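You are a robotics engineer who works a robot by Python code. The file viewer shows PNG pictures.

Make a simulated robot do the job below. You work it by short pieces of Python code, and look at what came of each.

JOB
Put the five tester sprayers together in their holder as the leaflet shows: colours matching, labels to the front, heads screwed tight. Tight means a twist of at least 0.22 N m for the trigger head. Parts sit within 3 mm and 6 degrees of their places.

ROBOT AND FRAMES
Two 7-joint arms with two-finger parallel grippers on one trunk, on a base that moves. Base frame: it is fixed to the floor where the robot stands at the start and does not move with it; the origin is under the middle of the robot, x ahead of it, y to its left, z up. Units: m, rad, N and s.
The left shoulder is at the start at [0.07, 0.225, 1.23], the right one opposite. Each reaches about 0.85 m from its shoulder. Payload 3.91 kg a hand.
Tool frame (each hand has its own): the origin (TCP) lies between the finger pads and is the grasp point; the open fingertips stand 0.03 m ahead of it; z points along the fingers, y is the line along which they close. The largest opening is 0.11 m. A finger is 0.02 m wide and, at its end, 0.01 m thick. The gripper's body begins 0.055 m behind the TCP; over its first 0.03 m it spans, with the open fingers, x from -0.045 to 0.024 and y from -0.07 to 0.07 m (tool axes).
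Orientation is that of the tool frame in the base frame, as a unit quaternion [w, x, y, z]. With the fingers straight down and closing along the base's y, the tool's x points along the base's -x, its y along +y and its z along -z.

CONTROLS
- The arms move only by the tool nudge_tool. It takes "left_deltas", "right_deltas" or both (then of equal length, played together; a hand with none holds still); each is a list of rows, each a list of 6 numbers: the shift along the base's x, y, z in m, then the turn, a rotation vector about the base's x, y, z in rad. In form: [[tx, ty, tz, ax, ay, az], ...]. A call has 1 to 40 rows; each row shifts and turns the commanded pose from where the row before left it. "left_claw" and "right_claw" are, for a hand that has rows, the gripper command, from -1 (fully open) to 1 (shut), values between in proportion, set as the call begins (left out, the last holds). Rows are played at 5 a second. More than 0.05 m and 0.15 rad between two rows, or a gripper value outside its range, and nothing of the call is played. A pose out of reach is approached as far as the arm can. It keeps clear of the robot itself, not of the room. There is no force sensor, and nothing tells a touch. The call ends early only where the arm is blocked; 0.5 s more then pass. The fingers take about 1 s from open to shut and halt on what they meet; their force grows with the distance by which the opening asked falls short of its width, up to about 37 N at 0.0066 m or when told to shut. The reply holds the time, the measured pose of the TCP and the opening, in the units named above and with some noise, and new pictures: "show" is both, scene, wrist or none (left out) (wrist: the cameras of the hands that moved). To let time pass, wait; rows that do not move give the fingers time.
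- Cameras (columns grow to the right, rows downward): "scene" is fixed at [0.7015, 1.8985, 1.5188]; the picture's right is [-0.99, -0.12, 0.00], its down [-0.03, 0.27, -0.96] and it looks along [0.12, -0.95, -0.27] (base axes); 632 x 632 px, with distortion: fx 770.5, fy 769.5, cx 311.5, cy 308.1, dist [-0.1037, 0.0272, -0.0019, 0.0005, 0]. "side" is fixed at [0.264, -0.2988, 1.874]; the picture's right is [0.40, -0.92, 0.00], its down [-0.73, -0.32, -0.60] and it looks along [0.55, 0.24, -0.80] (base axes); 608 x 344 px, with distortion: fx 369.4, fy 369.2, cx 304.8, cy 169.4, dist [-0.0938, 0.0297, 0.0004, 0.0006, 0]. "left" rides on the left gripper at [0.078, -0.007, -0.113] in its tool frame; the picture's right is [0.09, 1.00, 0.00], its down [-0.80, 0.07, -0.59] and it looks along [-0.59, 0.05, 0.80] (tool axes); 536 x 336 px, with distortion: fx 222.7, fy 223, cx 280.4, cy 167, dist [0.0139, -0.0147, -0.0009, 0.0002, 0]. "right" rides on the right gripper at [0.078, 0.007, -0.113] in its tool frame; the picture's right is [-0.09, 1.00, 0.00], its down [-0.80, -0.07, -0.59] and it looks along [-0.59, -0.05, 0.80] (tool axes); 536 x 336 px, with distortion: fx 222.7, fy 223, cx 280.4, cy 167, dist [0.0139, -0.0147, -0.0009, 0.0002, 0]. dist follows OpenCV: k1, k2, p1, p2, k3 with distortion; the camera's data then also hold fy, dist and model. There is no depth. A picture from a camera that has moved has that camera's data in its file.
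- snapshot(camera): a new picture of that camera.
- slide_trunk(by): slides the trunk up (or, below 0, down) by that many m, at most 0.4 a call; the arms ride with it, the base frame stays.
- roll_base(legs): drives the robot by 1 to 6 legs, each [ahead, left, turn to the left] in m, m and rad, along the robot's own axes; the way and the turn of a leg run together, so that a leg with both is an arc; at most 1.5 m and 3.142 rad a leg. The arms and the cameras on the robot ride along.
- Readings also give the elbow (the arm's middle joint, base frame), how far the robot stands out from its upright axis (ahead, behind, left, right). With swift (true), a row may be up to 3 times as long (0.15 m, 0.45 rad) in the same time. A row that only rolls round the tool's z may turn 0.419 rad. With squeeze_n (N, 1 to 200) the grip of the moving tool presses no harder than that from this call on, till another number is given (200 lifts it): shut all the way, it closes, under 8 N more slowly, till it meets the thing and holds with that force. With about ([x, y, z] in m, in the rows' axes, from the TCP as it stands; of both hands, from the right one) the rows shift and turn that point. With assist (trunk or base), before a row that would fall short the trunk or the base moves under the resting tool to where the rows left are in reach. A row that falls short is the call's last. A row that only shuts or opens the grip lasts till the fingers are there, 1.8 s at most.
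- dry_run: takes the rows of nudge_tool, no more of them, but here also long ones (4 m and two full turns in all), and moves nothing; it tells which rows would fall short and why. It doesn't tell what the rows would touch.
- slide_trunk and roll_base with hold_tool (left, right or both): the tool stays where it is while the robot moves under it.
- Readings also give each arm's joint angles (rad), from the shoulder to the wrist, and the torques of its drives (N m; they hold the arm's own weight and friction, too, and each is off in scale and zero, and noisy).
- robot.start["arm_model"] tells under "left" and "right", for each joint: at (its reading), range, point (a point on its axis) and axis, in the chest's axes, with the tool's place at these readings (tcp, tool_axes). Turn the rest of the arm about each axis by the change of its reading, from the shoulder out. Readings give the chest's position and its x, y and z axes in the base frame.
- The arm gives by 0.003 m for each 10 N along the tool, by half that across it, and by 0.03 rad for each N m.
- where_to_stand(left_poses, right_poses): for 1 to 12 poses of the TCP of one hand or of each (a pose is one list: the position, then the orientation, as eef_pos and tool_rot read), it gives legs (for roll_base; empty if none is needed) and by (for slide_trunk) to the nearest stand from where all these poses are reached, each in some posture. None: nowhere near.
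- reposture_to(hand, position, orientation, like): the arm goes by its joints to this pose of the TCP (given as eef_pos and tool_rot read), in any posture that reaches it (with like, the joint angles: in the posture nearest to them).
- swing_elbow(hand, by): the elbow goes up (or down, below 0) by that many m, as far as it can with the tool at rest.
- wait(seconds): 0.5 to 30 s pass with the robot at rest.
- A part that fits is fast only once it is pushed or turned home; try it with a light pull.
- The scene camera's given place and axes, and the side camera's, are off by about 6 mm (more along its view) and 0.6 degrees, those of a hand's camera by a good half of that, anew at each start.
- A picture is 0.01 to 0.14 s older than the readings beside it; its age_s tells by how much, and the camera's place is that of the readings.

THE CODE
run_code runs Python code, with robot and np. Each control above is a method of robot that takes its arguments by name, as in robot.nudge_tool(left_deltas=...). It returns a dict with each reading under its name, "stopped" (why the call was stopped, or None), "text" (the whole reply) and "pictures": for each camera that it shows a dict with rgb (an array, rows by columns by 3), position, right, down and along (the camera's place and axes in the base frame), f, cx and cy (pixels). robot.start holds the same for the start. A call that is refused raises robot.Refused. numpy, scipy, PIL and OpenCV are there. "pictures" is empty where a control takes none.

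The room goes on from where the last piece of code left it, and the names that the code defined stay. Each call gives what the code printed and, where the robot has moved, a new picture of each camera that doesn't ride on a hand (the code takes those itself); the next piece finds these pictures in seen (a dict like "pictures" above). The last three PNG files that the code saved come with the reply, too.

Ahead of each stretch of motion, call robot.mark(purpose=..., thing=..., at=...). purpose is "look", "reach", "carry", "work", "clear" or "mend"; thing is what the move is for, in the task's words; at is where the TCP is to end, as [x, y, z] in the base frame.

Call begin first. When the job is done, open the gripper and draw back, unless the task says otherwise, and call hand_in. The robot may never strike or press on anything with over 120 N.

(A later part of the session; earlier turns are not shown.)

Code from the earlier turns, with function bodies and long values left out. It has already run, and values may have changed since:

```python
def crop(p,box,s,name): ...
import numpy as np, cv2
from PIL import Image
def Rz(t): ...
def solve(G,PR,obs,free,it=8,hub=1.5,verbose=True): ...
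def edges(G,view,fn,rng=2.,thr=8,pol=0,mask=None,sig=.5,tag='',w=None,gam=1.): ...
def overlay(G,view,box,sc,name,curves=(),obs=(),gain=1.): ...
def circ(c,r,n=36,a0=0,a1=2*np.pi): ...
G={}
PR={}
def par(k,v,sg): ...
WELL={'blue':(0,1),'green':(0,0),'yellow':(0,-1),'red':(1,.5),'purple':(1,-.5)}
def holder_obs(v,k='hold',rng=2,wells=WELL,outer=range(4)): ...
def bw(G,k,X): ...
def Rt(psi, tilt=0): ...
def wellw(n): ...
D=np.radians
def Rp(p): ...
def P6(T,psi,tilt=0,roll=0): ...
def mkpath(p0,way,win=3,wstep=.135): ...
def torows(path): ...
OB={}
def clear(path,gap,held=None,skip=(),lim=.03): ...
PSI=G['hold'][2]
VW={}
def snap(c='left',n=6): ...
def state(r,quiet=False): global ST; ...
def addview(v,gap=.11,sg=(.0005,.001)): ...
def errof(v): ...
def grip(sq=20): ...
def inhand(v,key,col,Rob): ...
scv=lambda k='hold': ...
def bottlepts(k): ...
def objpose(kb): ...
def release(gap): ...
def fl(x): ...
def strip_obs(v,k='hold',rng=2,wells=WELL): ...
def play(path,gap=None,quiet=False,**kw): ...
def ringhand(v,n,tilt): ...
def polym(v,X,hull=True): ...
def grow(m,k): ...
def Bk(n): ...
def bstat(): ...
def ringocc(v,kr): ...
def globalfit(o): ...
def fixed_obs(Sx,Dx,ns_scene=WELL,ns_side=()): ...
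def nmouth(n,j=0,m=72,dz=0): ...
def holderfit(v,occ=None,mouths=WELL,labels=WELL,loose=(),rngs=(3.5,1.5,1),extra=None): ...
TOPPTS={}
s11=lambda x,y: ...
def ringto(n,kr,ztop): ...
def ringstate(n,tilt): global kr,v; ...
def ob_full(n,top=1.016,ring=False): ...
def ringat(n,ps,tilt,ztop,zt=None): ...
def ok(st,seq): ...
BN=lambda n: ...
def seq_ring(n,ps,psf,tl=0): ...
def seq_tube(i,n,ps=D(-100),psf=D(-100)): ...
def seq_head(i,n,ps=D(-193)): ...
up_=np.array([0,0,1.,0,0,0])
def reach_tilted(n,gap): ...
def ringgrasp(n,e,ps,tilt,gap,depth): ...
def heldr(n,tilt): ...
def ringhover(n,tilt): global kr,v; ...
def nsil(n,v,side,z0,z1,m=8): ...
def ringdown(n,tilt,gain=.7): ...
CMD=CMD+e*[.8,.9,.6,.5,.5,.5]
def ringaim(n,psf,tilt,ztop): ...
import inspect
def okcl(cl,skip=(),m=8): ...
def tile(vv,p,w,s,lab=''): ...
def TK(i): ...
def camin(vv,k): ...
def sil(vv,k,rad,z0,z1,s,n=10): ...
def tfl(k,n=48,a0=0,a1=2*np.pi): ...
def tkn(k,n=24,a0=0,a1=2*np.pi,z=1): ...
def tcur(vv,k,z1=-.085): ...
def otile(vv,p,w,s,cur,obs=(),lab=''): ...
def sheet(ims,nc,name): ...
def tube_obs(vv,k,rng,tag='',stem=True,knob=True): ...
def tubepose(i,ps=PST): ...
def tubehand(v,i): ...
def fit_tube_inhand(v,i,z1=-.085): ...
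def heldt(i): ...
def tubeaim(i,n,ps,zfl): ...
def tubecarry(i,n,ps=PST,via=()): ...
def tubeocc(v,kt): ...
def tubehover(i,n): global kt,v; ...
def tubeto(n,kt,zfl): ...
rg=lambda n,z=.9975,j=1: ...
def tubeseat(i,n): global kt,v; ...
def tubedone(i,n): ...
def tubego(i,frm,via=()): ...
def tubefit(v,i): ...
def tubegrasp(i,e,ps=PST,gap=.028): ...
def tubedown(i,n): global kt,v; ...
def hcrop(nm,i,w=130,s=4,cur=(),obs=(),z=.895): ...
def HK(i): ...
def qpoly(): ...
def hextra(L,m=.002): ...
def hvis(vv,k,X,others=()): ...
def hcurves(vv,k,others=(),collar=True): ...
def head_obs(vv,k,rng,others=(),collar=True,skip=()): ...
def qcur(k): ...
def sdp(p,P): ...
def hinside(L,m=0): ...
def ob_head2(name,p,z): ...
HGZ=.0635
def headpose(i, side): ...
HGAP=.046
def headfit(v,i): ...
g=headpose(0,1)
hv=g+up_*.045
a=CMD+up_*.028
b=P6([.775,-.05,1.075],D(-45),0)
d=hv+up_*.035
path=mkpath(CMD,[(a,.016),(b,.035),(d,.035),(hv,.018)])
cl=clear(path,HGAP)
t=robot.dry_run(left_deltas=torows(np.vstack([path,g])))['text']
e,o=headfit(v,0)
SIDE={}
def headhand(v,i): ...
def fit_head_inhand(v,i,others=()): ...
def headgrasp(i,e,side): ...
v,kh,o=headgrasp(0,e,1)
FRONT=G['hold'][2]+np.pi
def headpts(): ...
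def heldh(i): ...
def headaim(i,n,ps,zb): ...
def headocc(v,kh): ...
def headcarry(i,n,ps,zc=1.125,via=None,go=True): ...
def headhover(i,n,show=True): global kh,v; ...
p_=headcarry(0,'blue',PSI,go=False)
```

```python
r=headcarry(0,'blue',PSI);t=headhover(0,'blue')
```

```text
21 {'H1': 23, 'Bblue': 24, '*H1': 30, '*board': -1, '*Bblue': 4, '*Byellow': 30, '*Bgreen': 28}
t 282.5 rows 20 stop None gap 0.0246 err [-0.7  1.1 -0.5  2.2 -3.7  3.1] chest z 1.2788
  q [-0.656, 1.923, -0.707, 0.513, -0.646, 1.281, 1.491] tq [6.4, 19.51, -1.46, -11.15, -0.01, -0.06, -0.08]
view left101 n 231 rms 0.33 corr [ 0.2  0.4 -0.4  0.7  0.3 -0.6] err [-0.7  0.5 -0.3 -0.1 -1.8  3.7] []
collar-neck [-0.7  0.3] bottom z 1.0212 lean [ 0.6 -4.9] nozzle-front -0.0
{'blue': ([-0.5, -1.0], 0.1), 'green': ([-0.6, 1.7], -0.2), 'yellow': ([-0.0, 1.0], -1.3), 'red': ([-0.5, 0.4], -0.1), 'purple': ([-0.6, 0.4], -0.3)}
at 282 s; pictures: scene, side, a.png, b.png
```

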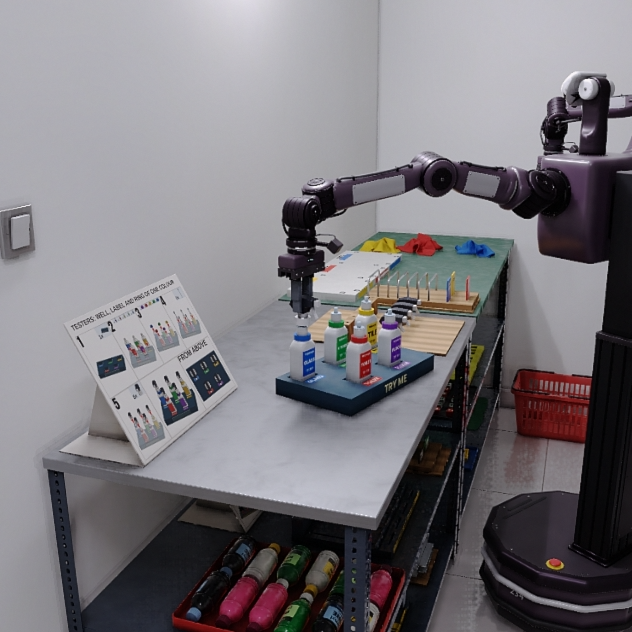

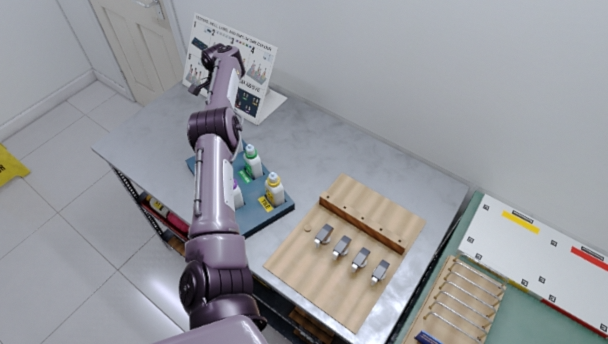

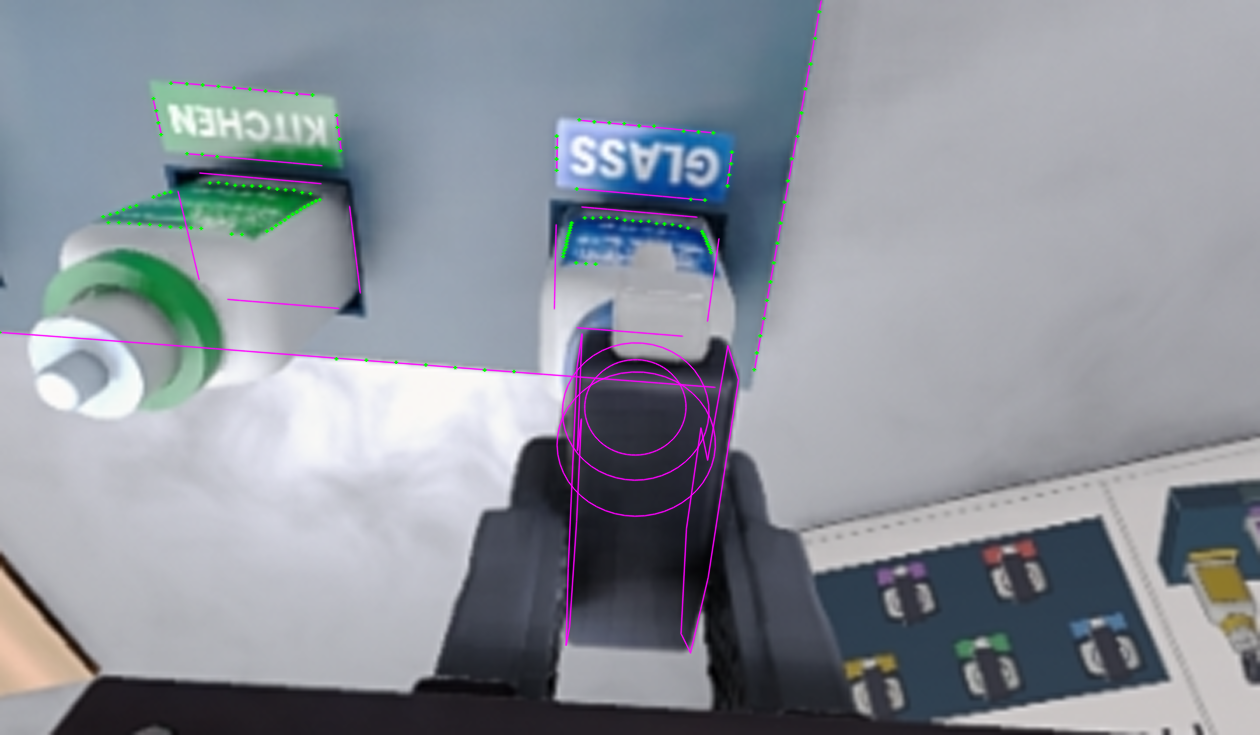

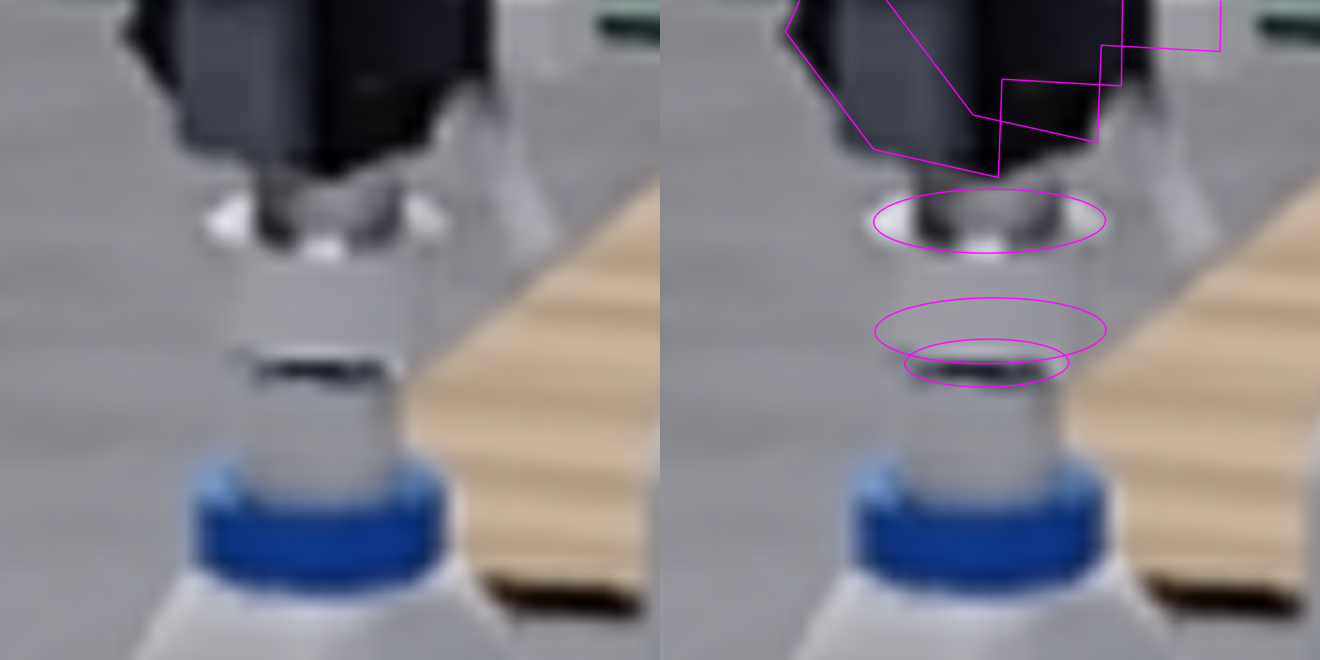

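```python
def headto(n,kh,zb):
    R,t=objpose(kh);t_=CMD.copy();t_[:3]+=np.r_[BN(n),zb]-t;return t_
LOG=[]
def zb_of(r,i):return r['m'][2]-G['ih%d'%i][2]
def logr(r,i,tag=''):
    tq=r['left_joint torques'];m=r['m']
    LOG.append((tag,CMD.copy(),m.copy(),np.array(tq),np.array(r['left_joint angles'])))
    print('%s t %.1f psi %.1f cmd zb %.4f zb %.4f err'%(tag,r['time'],np.degrees(CMD[3]),CMD[2]-G['ih%d'%i][2],zb_of(r,i)),((m-CMD)*1000).round(1),'gap',r['left_finger_gap'],'tq',tq,'q7',r['left_joint angles'][6],r['stopped'] or '')
t_=headto('blue',kh,1.0125);t_[4]+=.002
robot.mark(purpose='carry',thing='trigger head',at=fl(headto('blue',kh,1.005)))
z0=t_.copy();z0[2]=CMD[2]-.002
r=play(mkpath(CMD,[(z0,.003),(t_,.004)]),quiet=True);logr(r,0)
while r['left_joint torques'][1]>16.3 and (r['m']-CMD)[2]<.0018 and CMD[2]-G['ih0'][2]>1.000:
    r=play(np.array([CMD,CMD-up_*.003]),quiet=True);logr(r,0)
t=headhover(0,'blue')
```

```text
t 283.9 psi -30.6 cmd zb 1.0128 zb 1.0166 err [-0.7  0.3  3.8  2.  -2.3  7.8] gap 0.0246 tq [4.97, 14.7, -0.43, -7.77, 0.21, 0.0, -0.01] q7 1.513 
view left103 n 236 rms 0.30 corr [-0.6  0.5 -0.5  0.6 -0.6  1.2] err [-0.4 -0.8  4.4  1.3  0.2  7.7] []
collar-neck [ 0.7 -1.3] bottom z 1.0171 lean [-4.9 -6.4] nozzle-front 0.1
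{'blue': ([-0.6, -0.9], 0.0), 'green': ([-0.7, 2.0], -0.2), 'yellow': ([0.1, 1.3], -1.2), 'red': ([-0.5, 0.4], -0.1), 'purple': ([-0.6, 0.4], -0.3)}
at 284 s; pictures: scene, side, a.png, b.png
```

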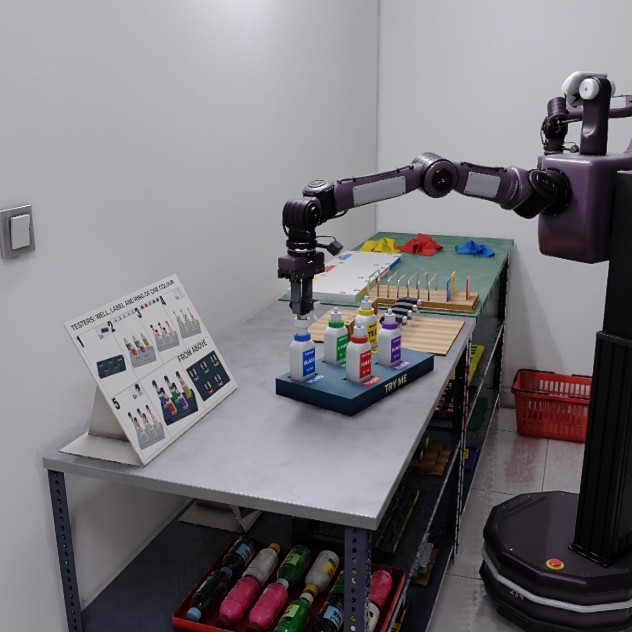

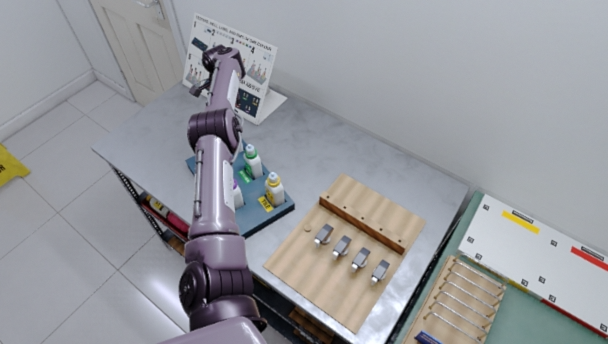

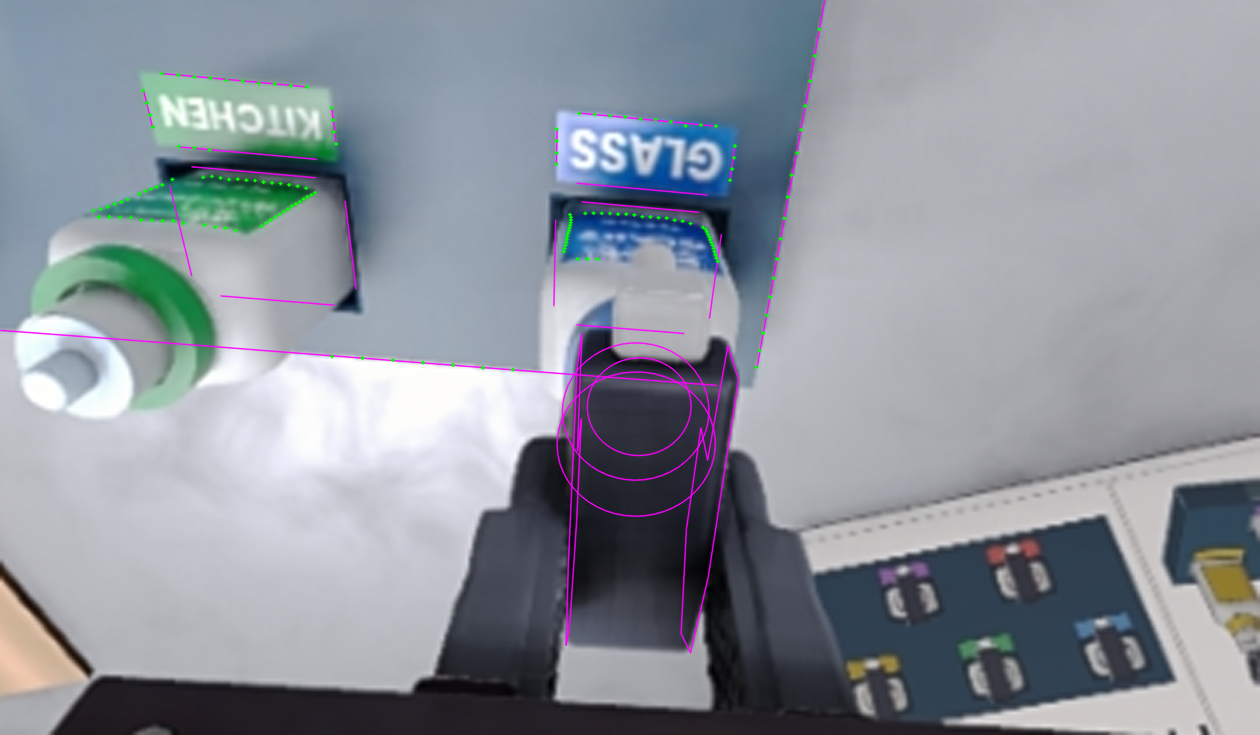

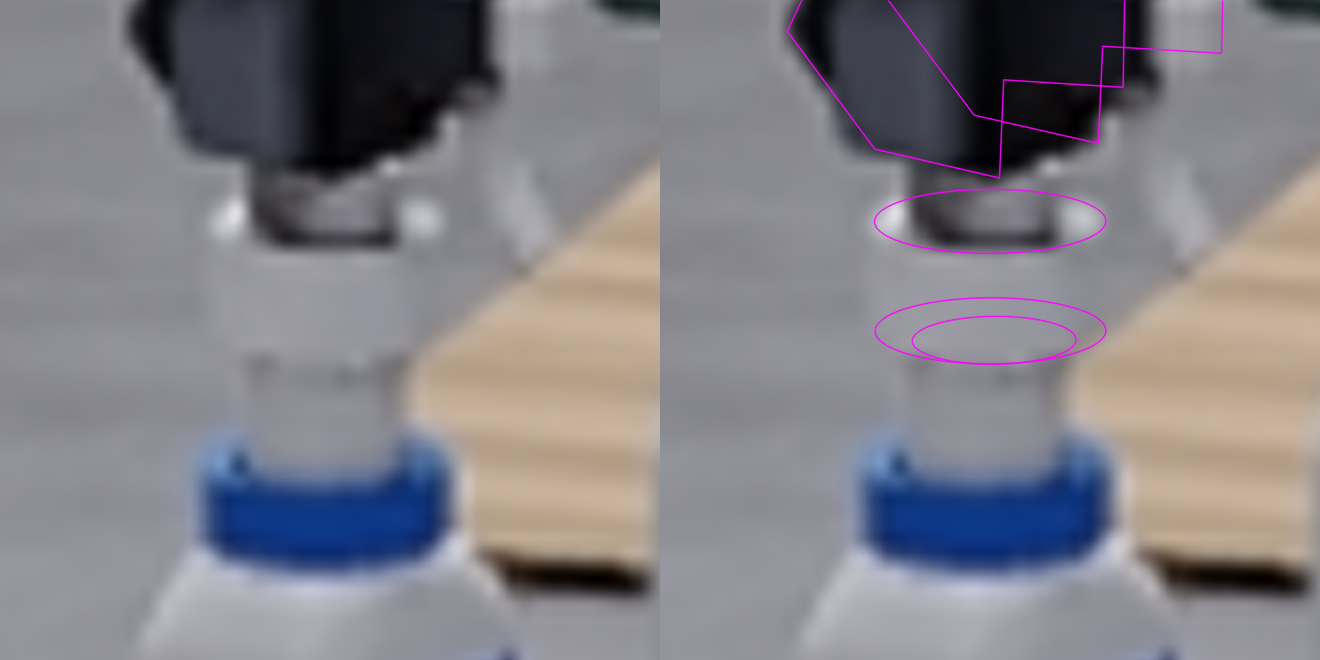

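```python
def snapavg(cam='left',N=8):
    vs=[snap(cam) for _ in range(N)];v=vs[-1]
    for x in vs[:-1]:VW.pop(x.name,None)
    print('pose sd mm',(np.std([x.t for x in vs],0)*1000).round(2),'img sd',np.std([x.rgb.astype(float) for x in vs],0).mean().round(2));return vs
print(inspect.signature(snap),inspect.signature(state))
vs=snapavg()
print([type(getattr(vs[0],a)) for a in('fl','rgb','R','t')])
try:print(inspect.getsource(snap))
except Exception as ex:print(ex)
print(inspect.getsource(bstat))
for n_ in WELL:print(n_,BN(n_))
scs=snapavg('scene',10);av=np.mean([x.rgb.astype(np.float32) for x in scs],0)
c=av[305:350,282:322];c=np.clip((c-100)*2.6,0,255).astype(np.uint8);Image.fromarray(cv2.resize(c,None,fx=20,fy=20,interpolation=cv2.INTER_CUBIC)).save('a.png')
g_=av.mean(2)
for row in range(320,336):print(row,np.round(g_[row,291:313]).astype(int))
rv_=robot.snapshot(camera='right')['pictures']['right'];Image.fromarray(rv_['rgb']).save('b.png')
```

```text
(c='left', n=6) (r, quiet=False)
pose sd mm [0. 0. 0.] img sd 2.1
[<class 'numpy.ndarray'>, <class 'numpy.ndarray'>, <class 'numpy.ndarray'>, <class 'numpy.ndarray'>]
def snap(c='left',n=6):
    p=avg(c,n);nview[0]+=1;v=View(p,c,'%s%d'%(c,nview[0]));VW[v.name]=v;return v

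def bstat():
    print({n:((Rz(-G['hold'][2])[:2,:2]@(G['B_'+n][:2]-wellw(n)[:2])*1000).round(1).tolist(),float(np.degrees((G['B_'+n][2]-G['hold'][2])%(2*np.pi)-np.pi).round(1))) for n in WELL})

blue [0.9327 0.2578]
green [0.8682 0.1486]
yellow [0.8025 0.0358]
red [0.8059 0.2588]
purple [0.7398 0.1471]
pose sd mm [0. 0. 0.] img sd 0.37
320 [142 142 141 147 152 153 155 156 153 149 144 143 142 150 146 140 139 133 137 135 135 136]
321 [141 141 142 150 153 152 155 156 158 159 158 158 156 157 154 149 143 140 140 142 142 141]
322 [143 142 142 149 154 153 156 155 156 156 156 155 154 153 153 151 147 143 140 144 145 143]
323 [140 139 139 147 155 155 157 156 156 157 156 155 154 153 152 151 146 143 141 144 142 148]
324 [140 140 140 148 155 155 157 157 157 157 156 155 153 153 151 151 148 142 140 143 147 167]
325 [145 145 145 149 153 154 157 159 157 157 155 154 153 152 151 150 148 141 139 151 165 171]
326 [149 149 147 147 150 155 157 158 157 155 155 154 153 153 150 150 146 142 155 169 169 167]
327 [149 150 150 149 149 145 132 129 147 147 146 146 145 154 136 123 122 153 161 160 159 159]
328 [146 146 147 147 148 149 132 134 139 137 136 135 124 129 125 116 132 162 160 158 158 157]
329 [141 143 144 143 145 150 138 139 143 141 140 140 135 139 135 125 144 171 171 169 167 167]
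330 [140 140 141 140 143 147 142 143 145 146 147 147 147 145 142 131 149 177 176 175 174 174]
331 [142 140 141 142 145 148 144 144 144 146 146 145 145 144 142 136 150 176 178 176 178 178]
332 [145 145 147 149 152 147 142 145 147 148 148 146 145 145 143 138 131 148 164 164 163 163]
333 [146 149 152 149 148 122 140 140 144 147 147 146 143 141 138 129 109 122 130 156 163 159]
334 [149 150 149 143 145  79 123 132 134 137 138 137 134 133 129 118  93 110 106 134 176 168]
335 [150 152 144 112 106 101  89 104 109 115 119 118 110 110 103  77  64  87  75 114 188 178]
at 284 s; pictures: a.png, b.png
```

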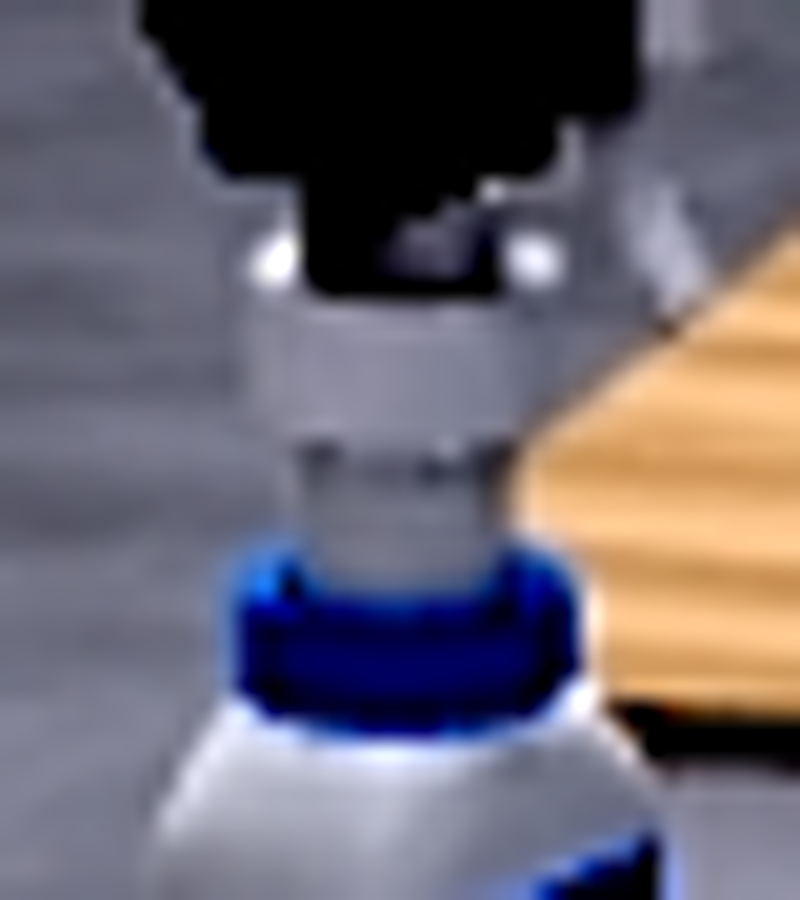

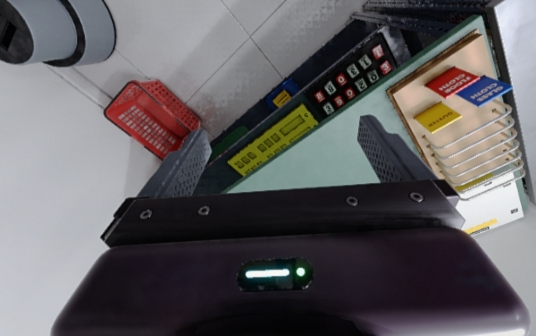

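```python
MOUTH={'blue':(-.2,-.6),'green':(-.3,.7),'yellow':(0,.5),'red':(0,-.3),'purple':(-.4,-.3)}
def resetB():
    for n_,d_ in MOUTH.items():G['B_'+n_][:2]=wellw(n_)[:2]+Rz(G['hold'][2])[:2,:2]@np.array(d_)/1000
def NK(n):return lambda G,X:np.array(X)+[*G['B_'+n][:2],G['ntop'][0]]
def FK(n):return lambda G,X:np.array(X)+[*(G['B_'+n][:2]+G['F_'+n]),G['ntop'][0]+.0014]
for n_ in WELL:par('F_'+n_,[0,0],[.0006,.0006])
par('flr',[.012],[.0005]);par('nkr',[.012],[.0005])
def top_obs(v,n,rr):
    o=[];k=FK(n);f0=v.free
    p=v.proj(G,bw(G,k,[[0,0,0]]))[0]
    if not(5<p[0]<531 and 5<p[1]<331) or (v.R@(bw(G,k,[[0,0,0]])[0]-v.t))[2]<.03:return o
    c=camin(v,k);a=np.arctan2(c[1],c[0])
    v.free=f0&~grow(polym(v,np.vstack([tkn(k)(G),tkn(k,z=0)(G)])),2)
    o+=edges(G,v,lambda G:bw(G,k,circ([0,0,0],G['flr'][0],48)),rng=rr,tag='fl'+n,sig=.4,thr=8);v.free=f0
    if np.hypot(c[0],c[1])>.05:
        for s in(1,-1):o+=edges(G,v,sil(v,NK(n),lambda G:G['nkr'][0],-.014,-.002,s,8),rng=rr,tag='nk'+n,sig=.5,thr=6)
    return o
def viewfit(v,occ,skip=(),free=('F',)):
    f0=v.free.copy();f1=f0&~grow(occ,2) if occ is not None else f0
    hb={n:polym(v,np.vstack([bottlepts(Bk(n))]+[circ([*BN(n),z],.02,12) for z in(.99,1.005)]+TOPPTS.get(n,[]))) for n in WELL}
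    PR['v_'+v.name]=(np.zeros(6),np.array([.0008]*3+[.002]*3))
    for rr in(3,1.5,1):
        v.free=f1&~grow(np.any(list(hb.values()),0),2);o=holder_obs(v,rng=rr,wells=())+strip_obs(v,rng=rr)
        v.free=f1
        for n in WELL:
            if n not in skip and n not in HEADED:o+=top_obs(v,n,rr)
        sd=solve(G,PR,o,['v_'+v.name,'flr','nkr']+['F_'+n for n in WELL],verbose=False)
    v.free=f0
    print('view',v.name,'n',sum(len(x.uv) for x in o),'rms %.2f'%np.sqrt(np.mean(np.concatenate([x.res(G) for x in o])**2)),'corr',(G['v_'+v.name]*1000).round(1),'sd',(sd['v_'+v.name]*1000).round(1),[(x.tag,len(x.uv),float(x.res(G).mean().round(2))) for x in o if x.tag[:2] in('fl','nk')]);return o
HEADED=set();resetB()
for nm in('left101','left103'):
    v=VW[nm];kh=headhand(v,0);o=viewfit(v,headocc(v,kh),skip=('blue',));R,t=objpose(kh)
    print('collar-neck',((t[:2]-BN('blue'))*1000).round(1),t[2].round(4),{n:(G['F_'+n]*1000).round(1) for n in('green','yellow')},G['flr'],G['nkr'])
overlay(G,v,(0,0,400,200),3.5,'a.png',qcur(kh)+[nmouth('blue',1)],o)
v=VW['left76'];o=viewfit(v,tubeocc(v,tubehand(v,1)),skip=('red','green','yellow','purple'));print('blue flange off',G['F_blue']*1000)
overlay(G,v,(330,70,410,140),10,'b.png',[],o)
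```

```text
view left101 n 149 rms 0.20 corr [ 0.4  0.5 -0.2 -0.1  0.5 -0.4] sd [0.3 0.3 0.2 1.2 0.8 0.6] [('flgreen', 40, -0.01), ('nkgreen', 5, 0.06), ('nkgreen', 4, -0.18)]
collar-neck [-1.   0.2] 1.0211 {'green': array([-0. ,  0.4]), 'yellow': array([0., 0.])} [0.0122] [0.012]
view left103 n 150 rms 0.22 corr [-0.4  0.6 -0.4 -0.  -0.2  1.5] sd [0.3 0.3 0.2 1.1 0.8 0.6] [('flgreen', 40, -0.03), ('nkgreen', 6, -0.0), ('nkgreen', 5, -0.13)]
collar-neck [ 0.3 -1.3] 1.017 {'green': array([-0. ,  0.5]), 'yellow': array([0., 0.])} [0.0122] [0.0121]
view left76 n 192 rms 0.28 corr [-0.6  0.6 -0.1 -0.9 -1.1 -0. ] sd [0.5 0.5 0.2 1.1 1.  0.8] [('flblue', 36, 0.05), ('nkblue', 8, -0.17), ('nkblue', 8, 0.27)]
blue flange off [-0.5837  0.5654]
at 284 s; pictures: a.png, b.png
```

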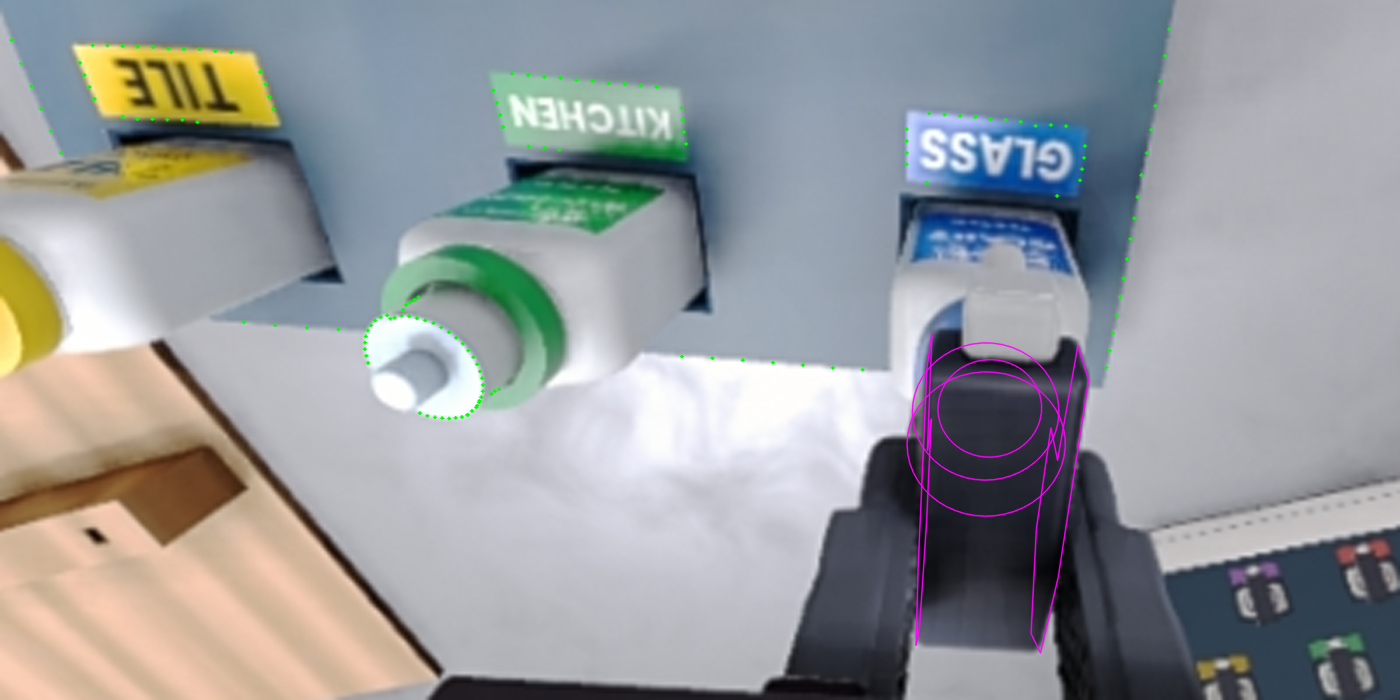

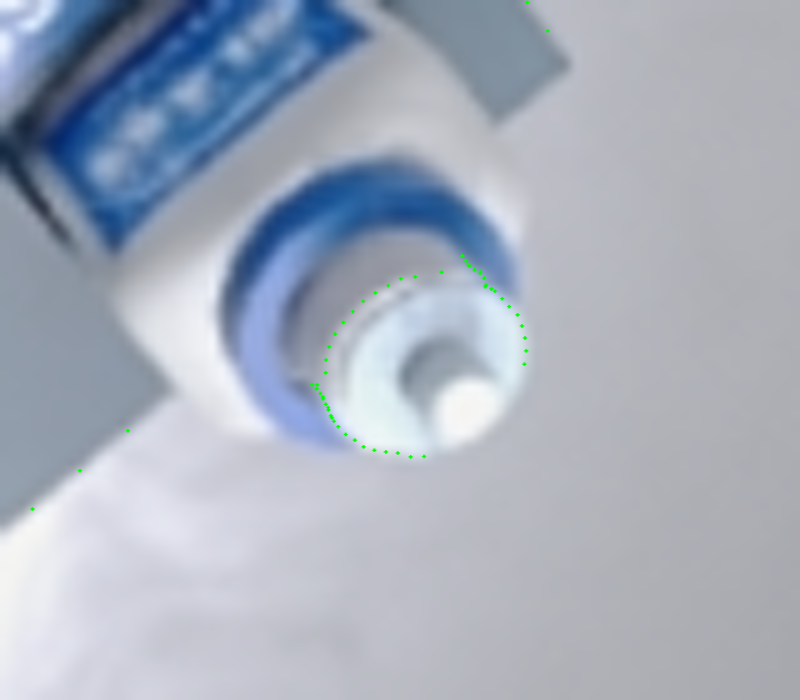

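```python
robot.mark(purpose='carry',thing='trigger head',at=fl(CMD))
a=CMD+up_*.0045;b=a.copy();b[:2]+=[-.0003,.0012];c=b-up_*.004
r=play(np.array([CMD,a,b,b-up_*.002,c]),quiet=True);logr(r,0)
def headcheck(i,n,show=True):
    global v,kh
    v=snap();addview(v,ST['left_finger_gap'],(.001,.002));kh=headhand(v,i)
    o=viewfit(v,headocc(v,kh),skip=(n,));R,t=objpose(kh)
    print('collar-neck',((t[:2]-BN(n))*1000).round(1),'bottom z %.4f'%t[2],'lean',(R[:2,2]*1000).round(1),'nozzle-front %.1f'%np.degrees((np.arctan2(R[1,0],R[0,0])-FRONT+np.pi)%(2*np.pi)-np.pi))
    if show:
        overlay(G,v,(100,0,460,210),3.5,'a.png',qcur(kh)+[nmouth(n,1)],o)
        sc=snap('scene');pp=sc.proj(G,np.array([[*BN(n),1.012]]))[0]
        sheet([otile(sc,pp,44,15,[]),otile(sc,pp,44,15,qcur(kh)+[nmouth(n,1)])],2,'b.png')
    return t
t=headcheck(0,'blue')
```

```text
t 284.8 psi -30.6 cmd zb 1.0133 zb 1.0166 err [-0.6 -0.8  3.4  0.4  0.5  7.3] gap 0.0246 tq [5.6, 14.13, -0.32, -8.01, 0.14, 0.28, -0.02] q7 1.508 
view left123 n 148 rms 0.22 corr [-0.   0.5 -0.4  0.1  1.3  2.2] sd [0.3 0.3 0.2 1.1 0.8 0.6] [('flgreen', 39, -0.01), ('nkgreen', 6, -0.04), ('nkgreen', 6, -0.04)]
collar-neck [ 0.1 -1.2] bottom z 1.0170 lean [-4.4 -3.9] nozzle-front -0.0
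at 285 s; pictures: scene, side, a.png, b.png
```

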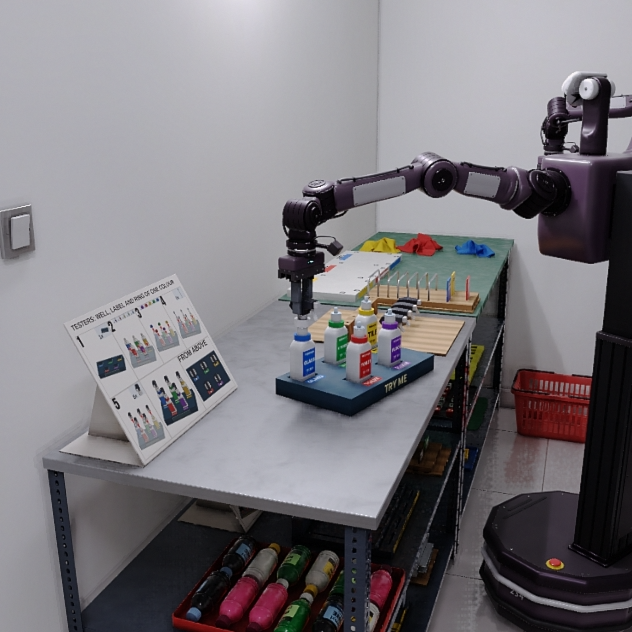

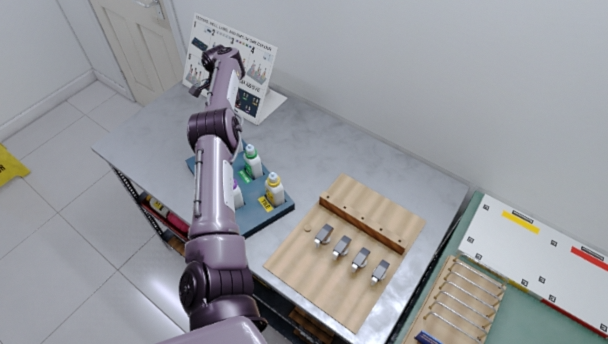

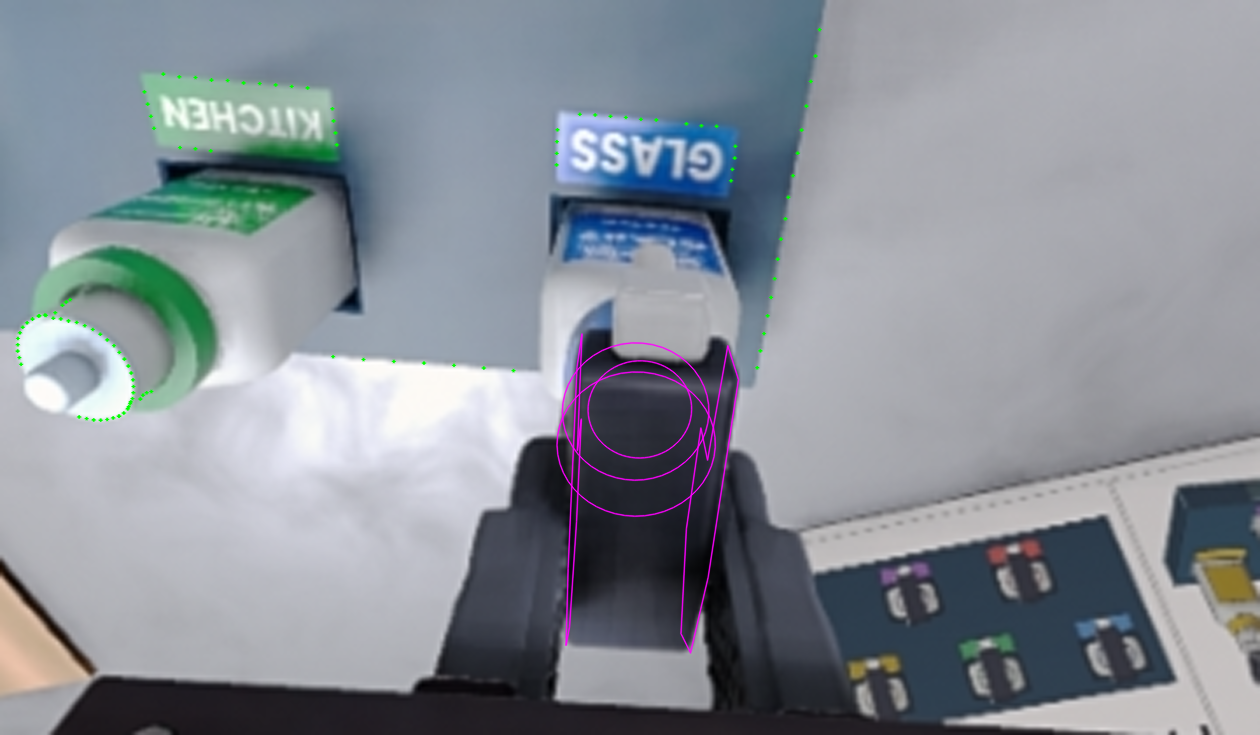

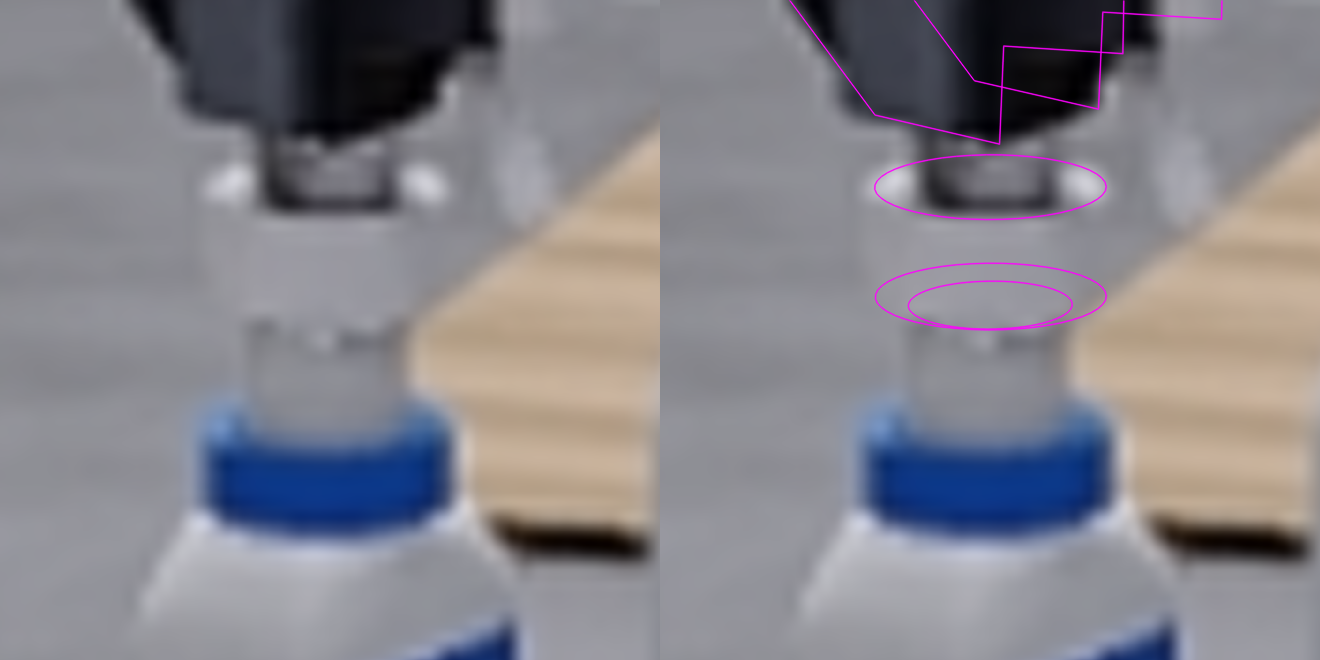

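```python
def turnpath(i,dps,dz=0,step=.14,dxy=(0,0)):
    C=CMD[:3]+Rp(CMD)@G['ih%d'%i][:3];n=int(np.ceil(abs(dps)/step));out=[CMD.copy()]
    for j in range(1,n+1):
        p=CMD.copy();p[3]+=dps*j/n;p[:3]=C+np.r_[dxy,dz]*j/n-Rp(p)@G['ih%d'%i][:3];out.append(p)
    return np.array(out)
robot.mark(purpose='work',thing='trigger head',at=fl(CMD))
r=play(turnpath(0,-D(45)),quiet=True);logr(r,0)
t=headcheck(0,'blue')
```

```text
t 286.4 psi -75.6 cmd zb 1.0133 zb 1.0159 err [-0.2  0.2  2.7  3.5 -6.4  5.9] gap 0.0246 tq [5.34, 17.36, -0.74, -8.07, 0.13, 0.1, -0.08] q7 0.923 
view left125 n 253 rms 0.18 corr [-1.9  1.3 -0.8 -1.6 -4.3  8.6] sd [0.2 0.2 0.2 0.6 0.7 0.6] [('flgreen', 16, 0.05), ('nkgreen', 6, 0.11), ('nkgreen', 2, -0.01), ('flred', 35, 0.01), ('nkred', 8, 0.0), ('nkred', 8, -0.06), ('flpurple', 35, 0.01), ('nkpurple', 7, -0.08), ('nkpurple', 8, 0.17)]
collar-neck [-0.5  0.8] bottom z 1.0175 lean [-3.8 -6. ] nozzle-front -44.3
at 286 s; pictures: scene, side, a.png, b.png
```

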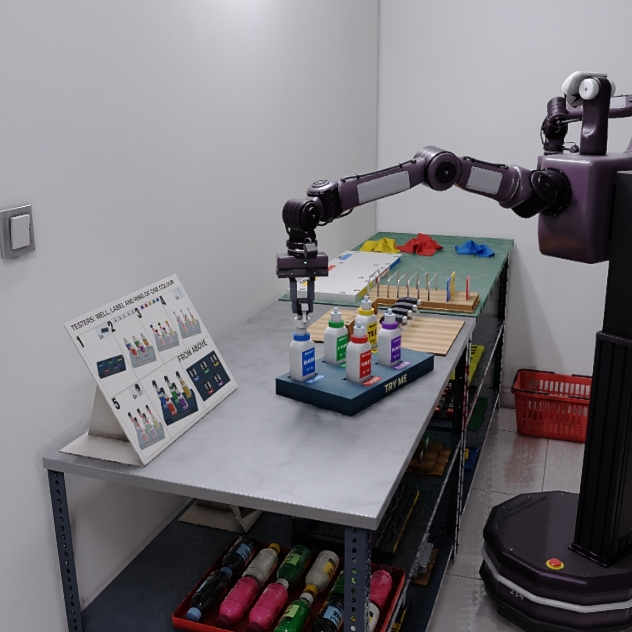

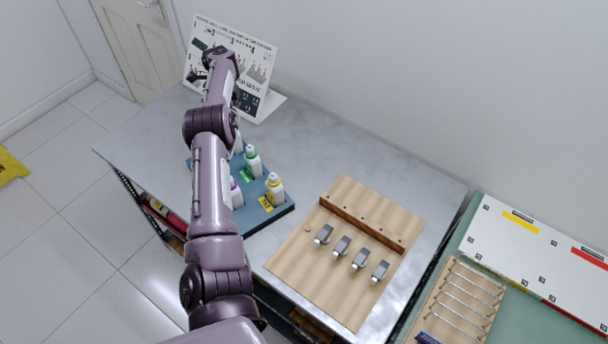

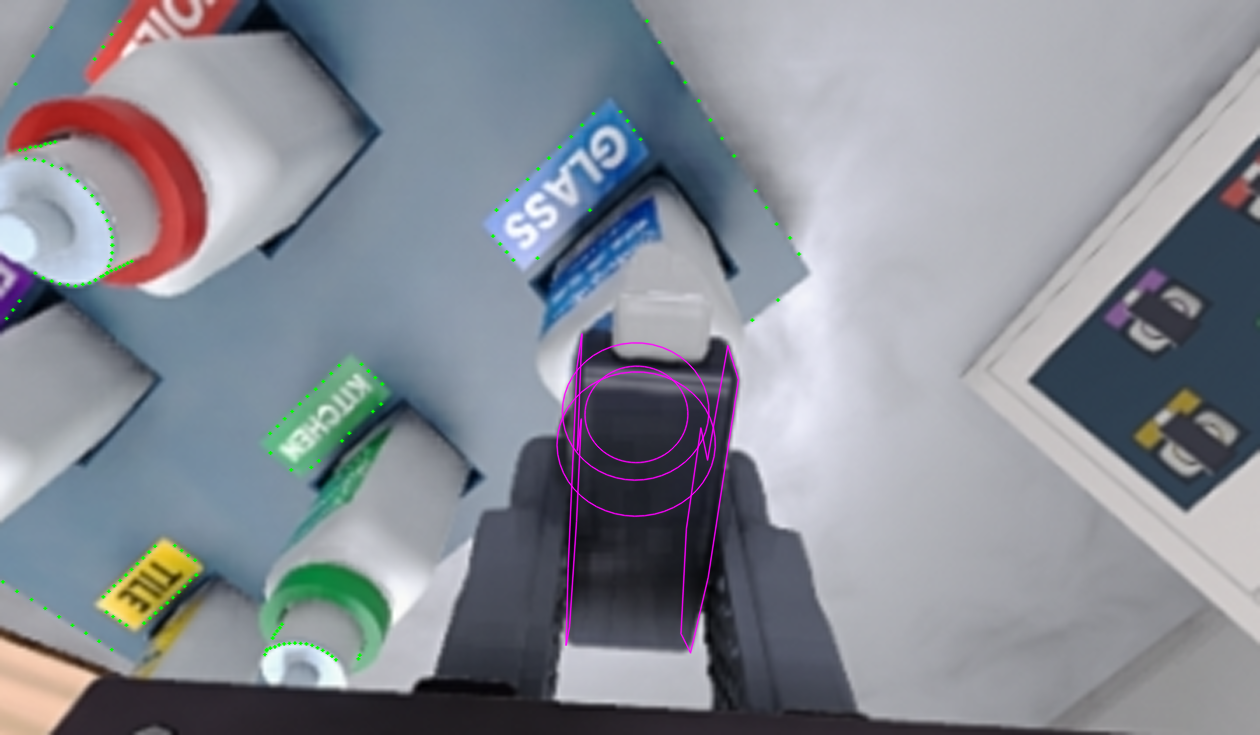

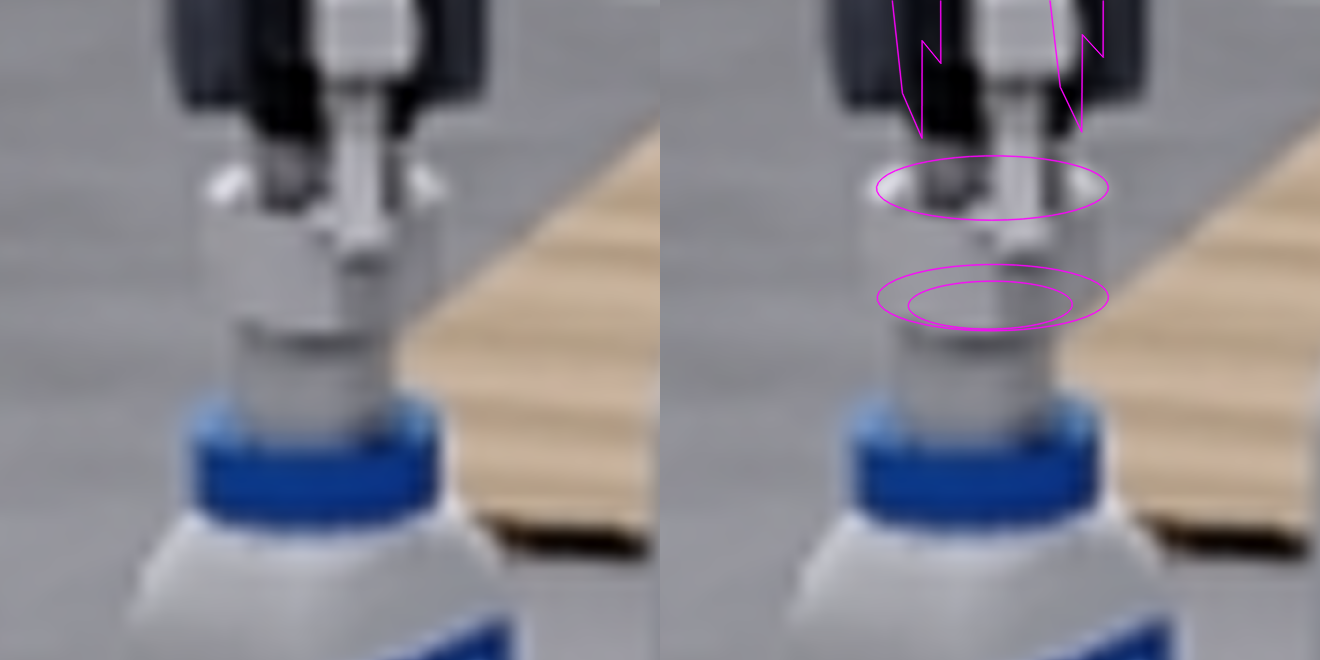

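```python
scn=[k for k in VW if k.startswith('scene')][-8:];print(scn)
def shift(a,b,box):
    x0,y0,x1,y1=box;A=a.rgb[y0:y1,x0:x1].astype(np.float32).sum(2);B=b.rgb[y0-4:y1+4,x0-4:x1+4].astype(np.float32).sum(2)
    s=8;A=cv2.resize(A,None,fx=s,fy=s,interpolation=cv2.INTER_CUBIC);B=cv2.resize(B,None,fx=s,fy=s,interpolation=cv2.INTER_CUBIC)
    m=cv2.matchTemplate(B,A,cv2.TM_CCOEFF_NORMED);y,x=np.unravel_index(m.argmax(),m.shape);return np.array([x/s-4,y/s-4])
ref=VW[scn[0]]
for k in scn[1:]:
    print(k,'ring',shift(ref,VW[k],(291,333,313,344))/.455,'shoulder',shift(ref,VW[k],(287,340,318,353))/.455,'base',shift(ref,VW[k],(288,366,318,383))/.455,'holder',shift(ref,VW[k],(378,372,440,400))/.455,shift(ref,VW[k],(272,372,288,398))/.455)
sheet([tile(VW[k],(303,350),76,5,k) for k in scn[-6:]],3,'a.png')
for nm in('left44','left46'):crop(VW[nm].rgb,(400,130,536,290),6,nm+'.png')
```

```text
['scene91', 'scene97', 'scene99', 'scene102', 'scene104', 'scene122', 'scene124', 'scene126']
scene97 ring [0. 0.] shoulder [0. 0.] base [0. 0.] holder [0. 0.] [0. 0.]
scene99 ring [0. 0.] shoulder [0. 0.] base [0. 0.] holder [0. 0.] [0. 0.]
scene102 ring [0. 0.] shoulder [0. 0.] base [0. 0.] holder [0.     0.2747] [0. 0.]
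scene104 ring [-0.2747  0.    ] shoulder [-0.2747  0.    ] base [0. 0.] holder [0. 0.] [0. 0.]
scene122 ring [-0.2747  0.    ] shoulder [-0.2747  0.    ] base [0. 0.] holder [0. 0.] [0. 0.]
scene124 ring [0. 0.] shoulder [0. 0.] base [0. 0.] holder [0.     0.2747] [0. 0.]
scene126 ring [-1.6484 -0.5495] shoulder [-1.3736 -0.5495] base [-0.5495  0.    ] holder [0. 0.] [0. 0.]
at 286 s; pictures: a.png, left44.png, left46.png
```

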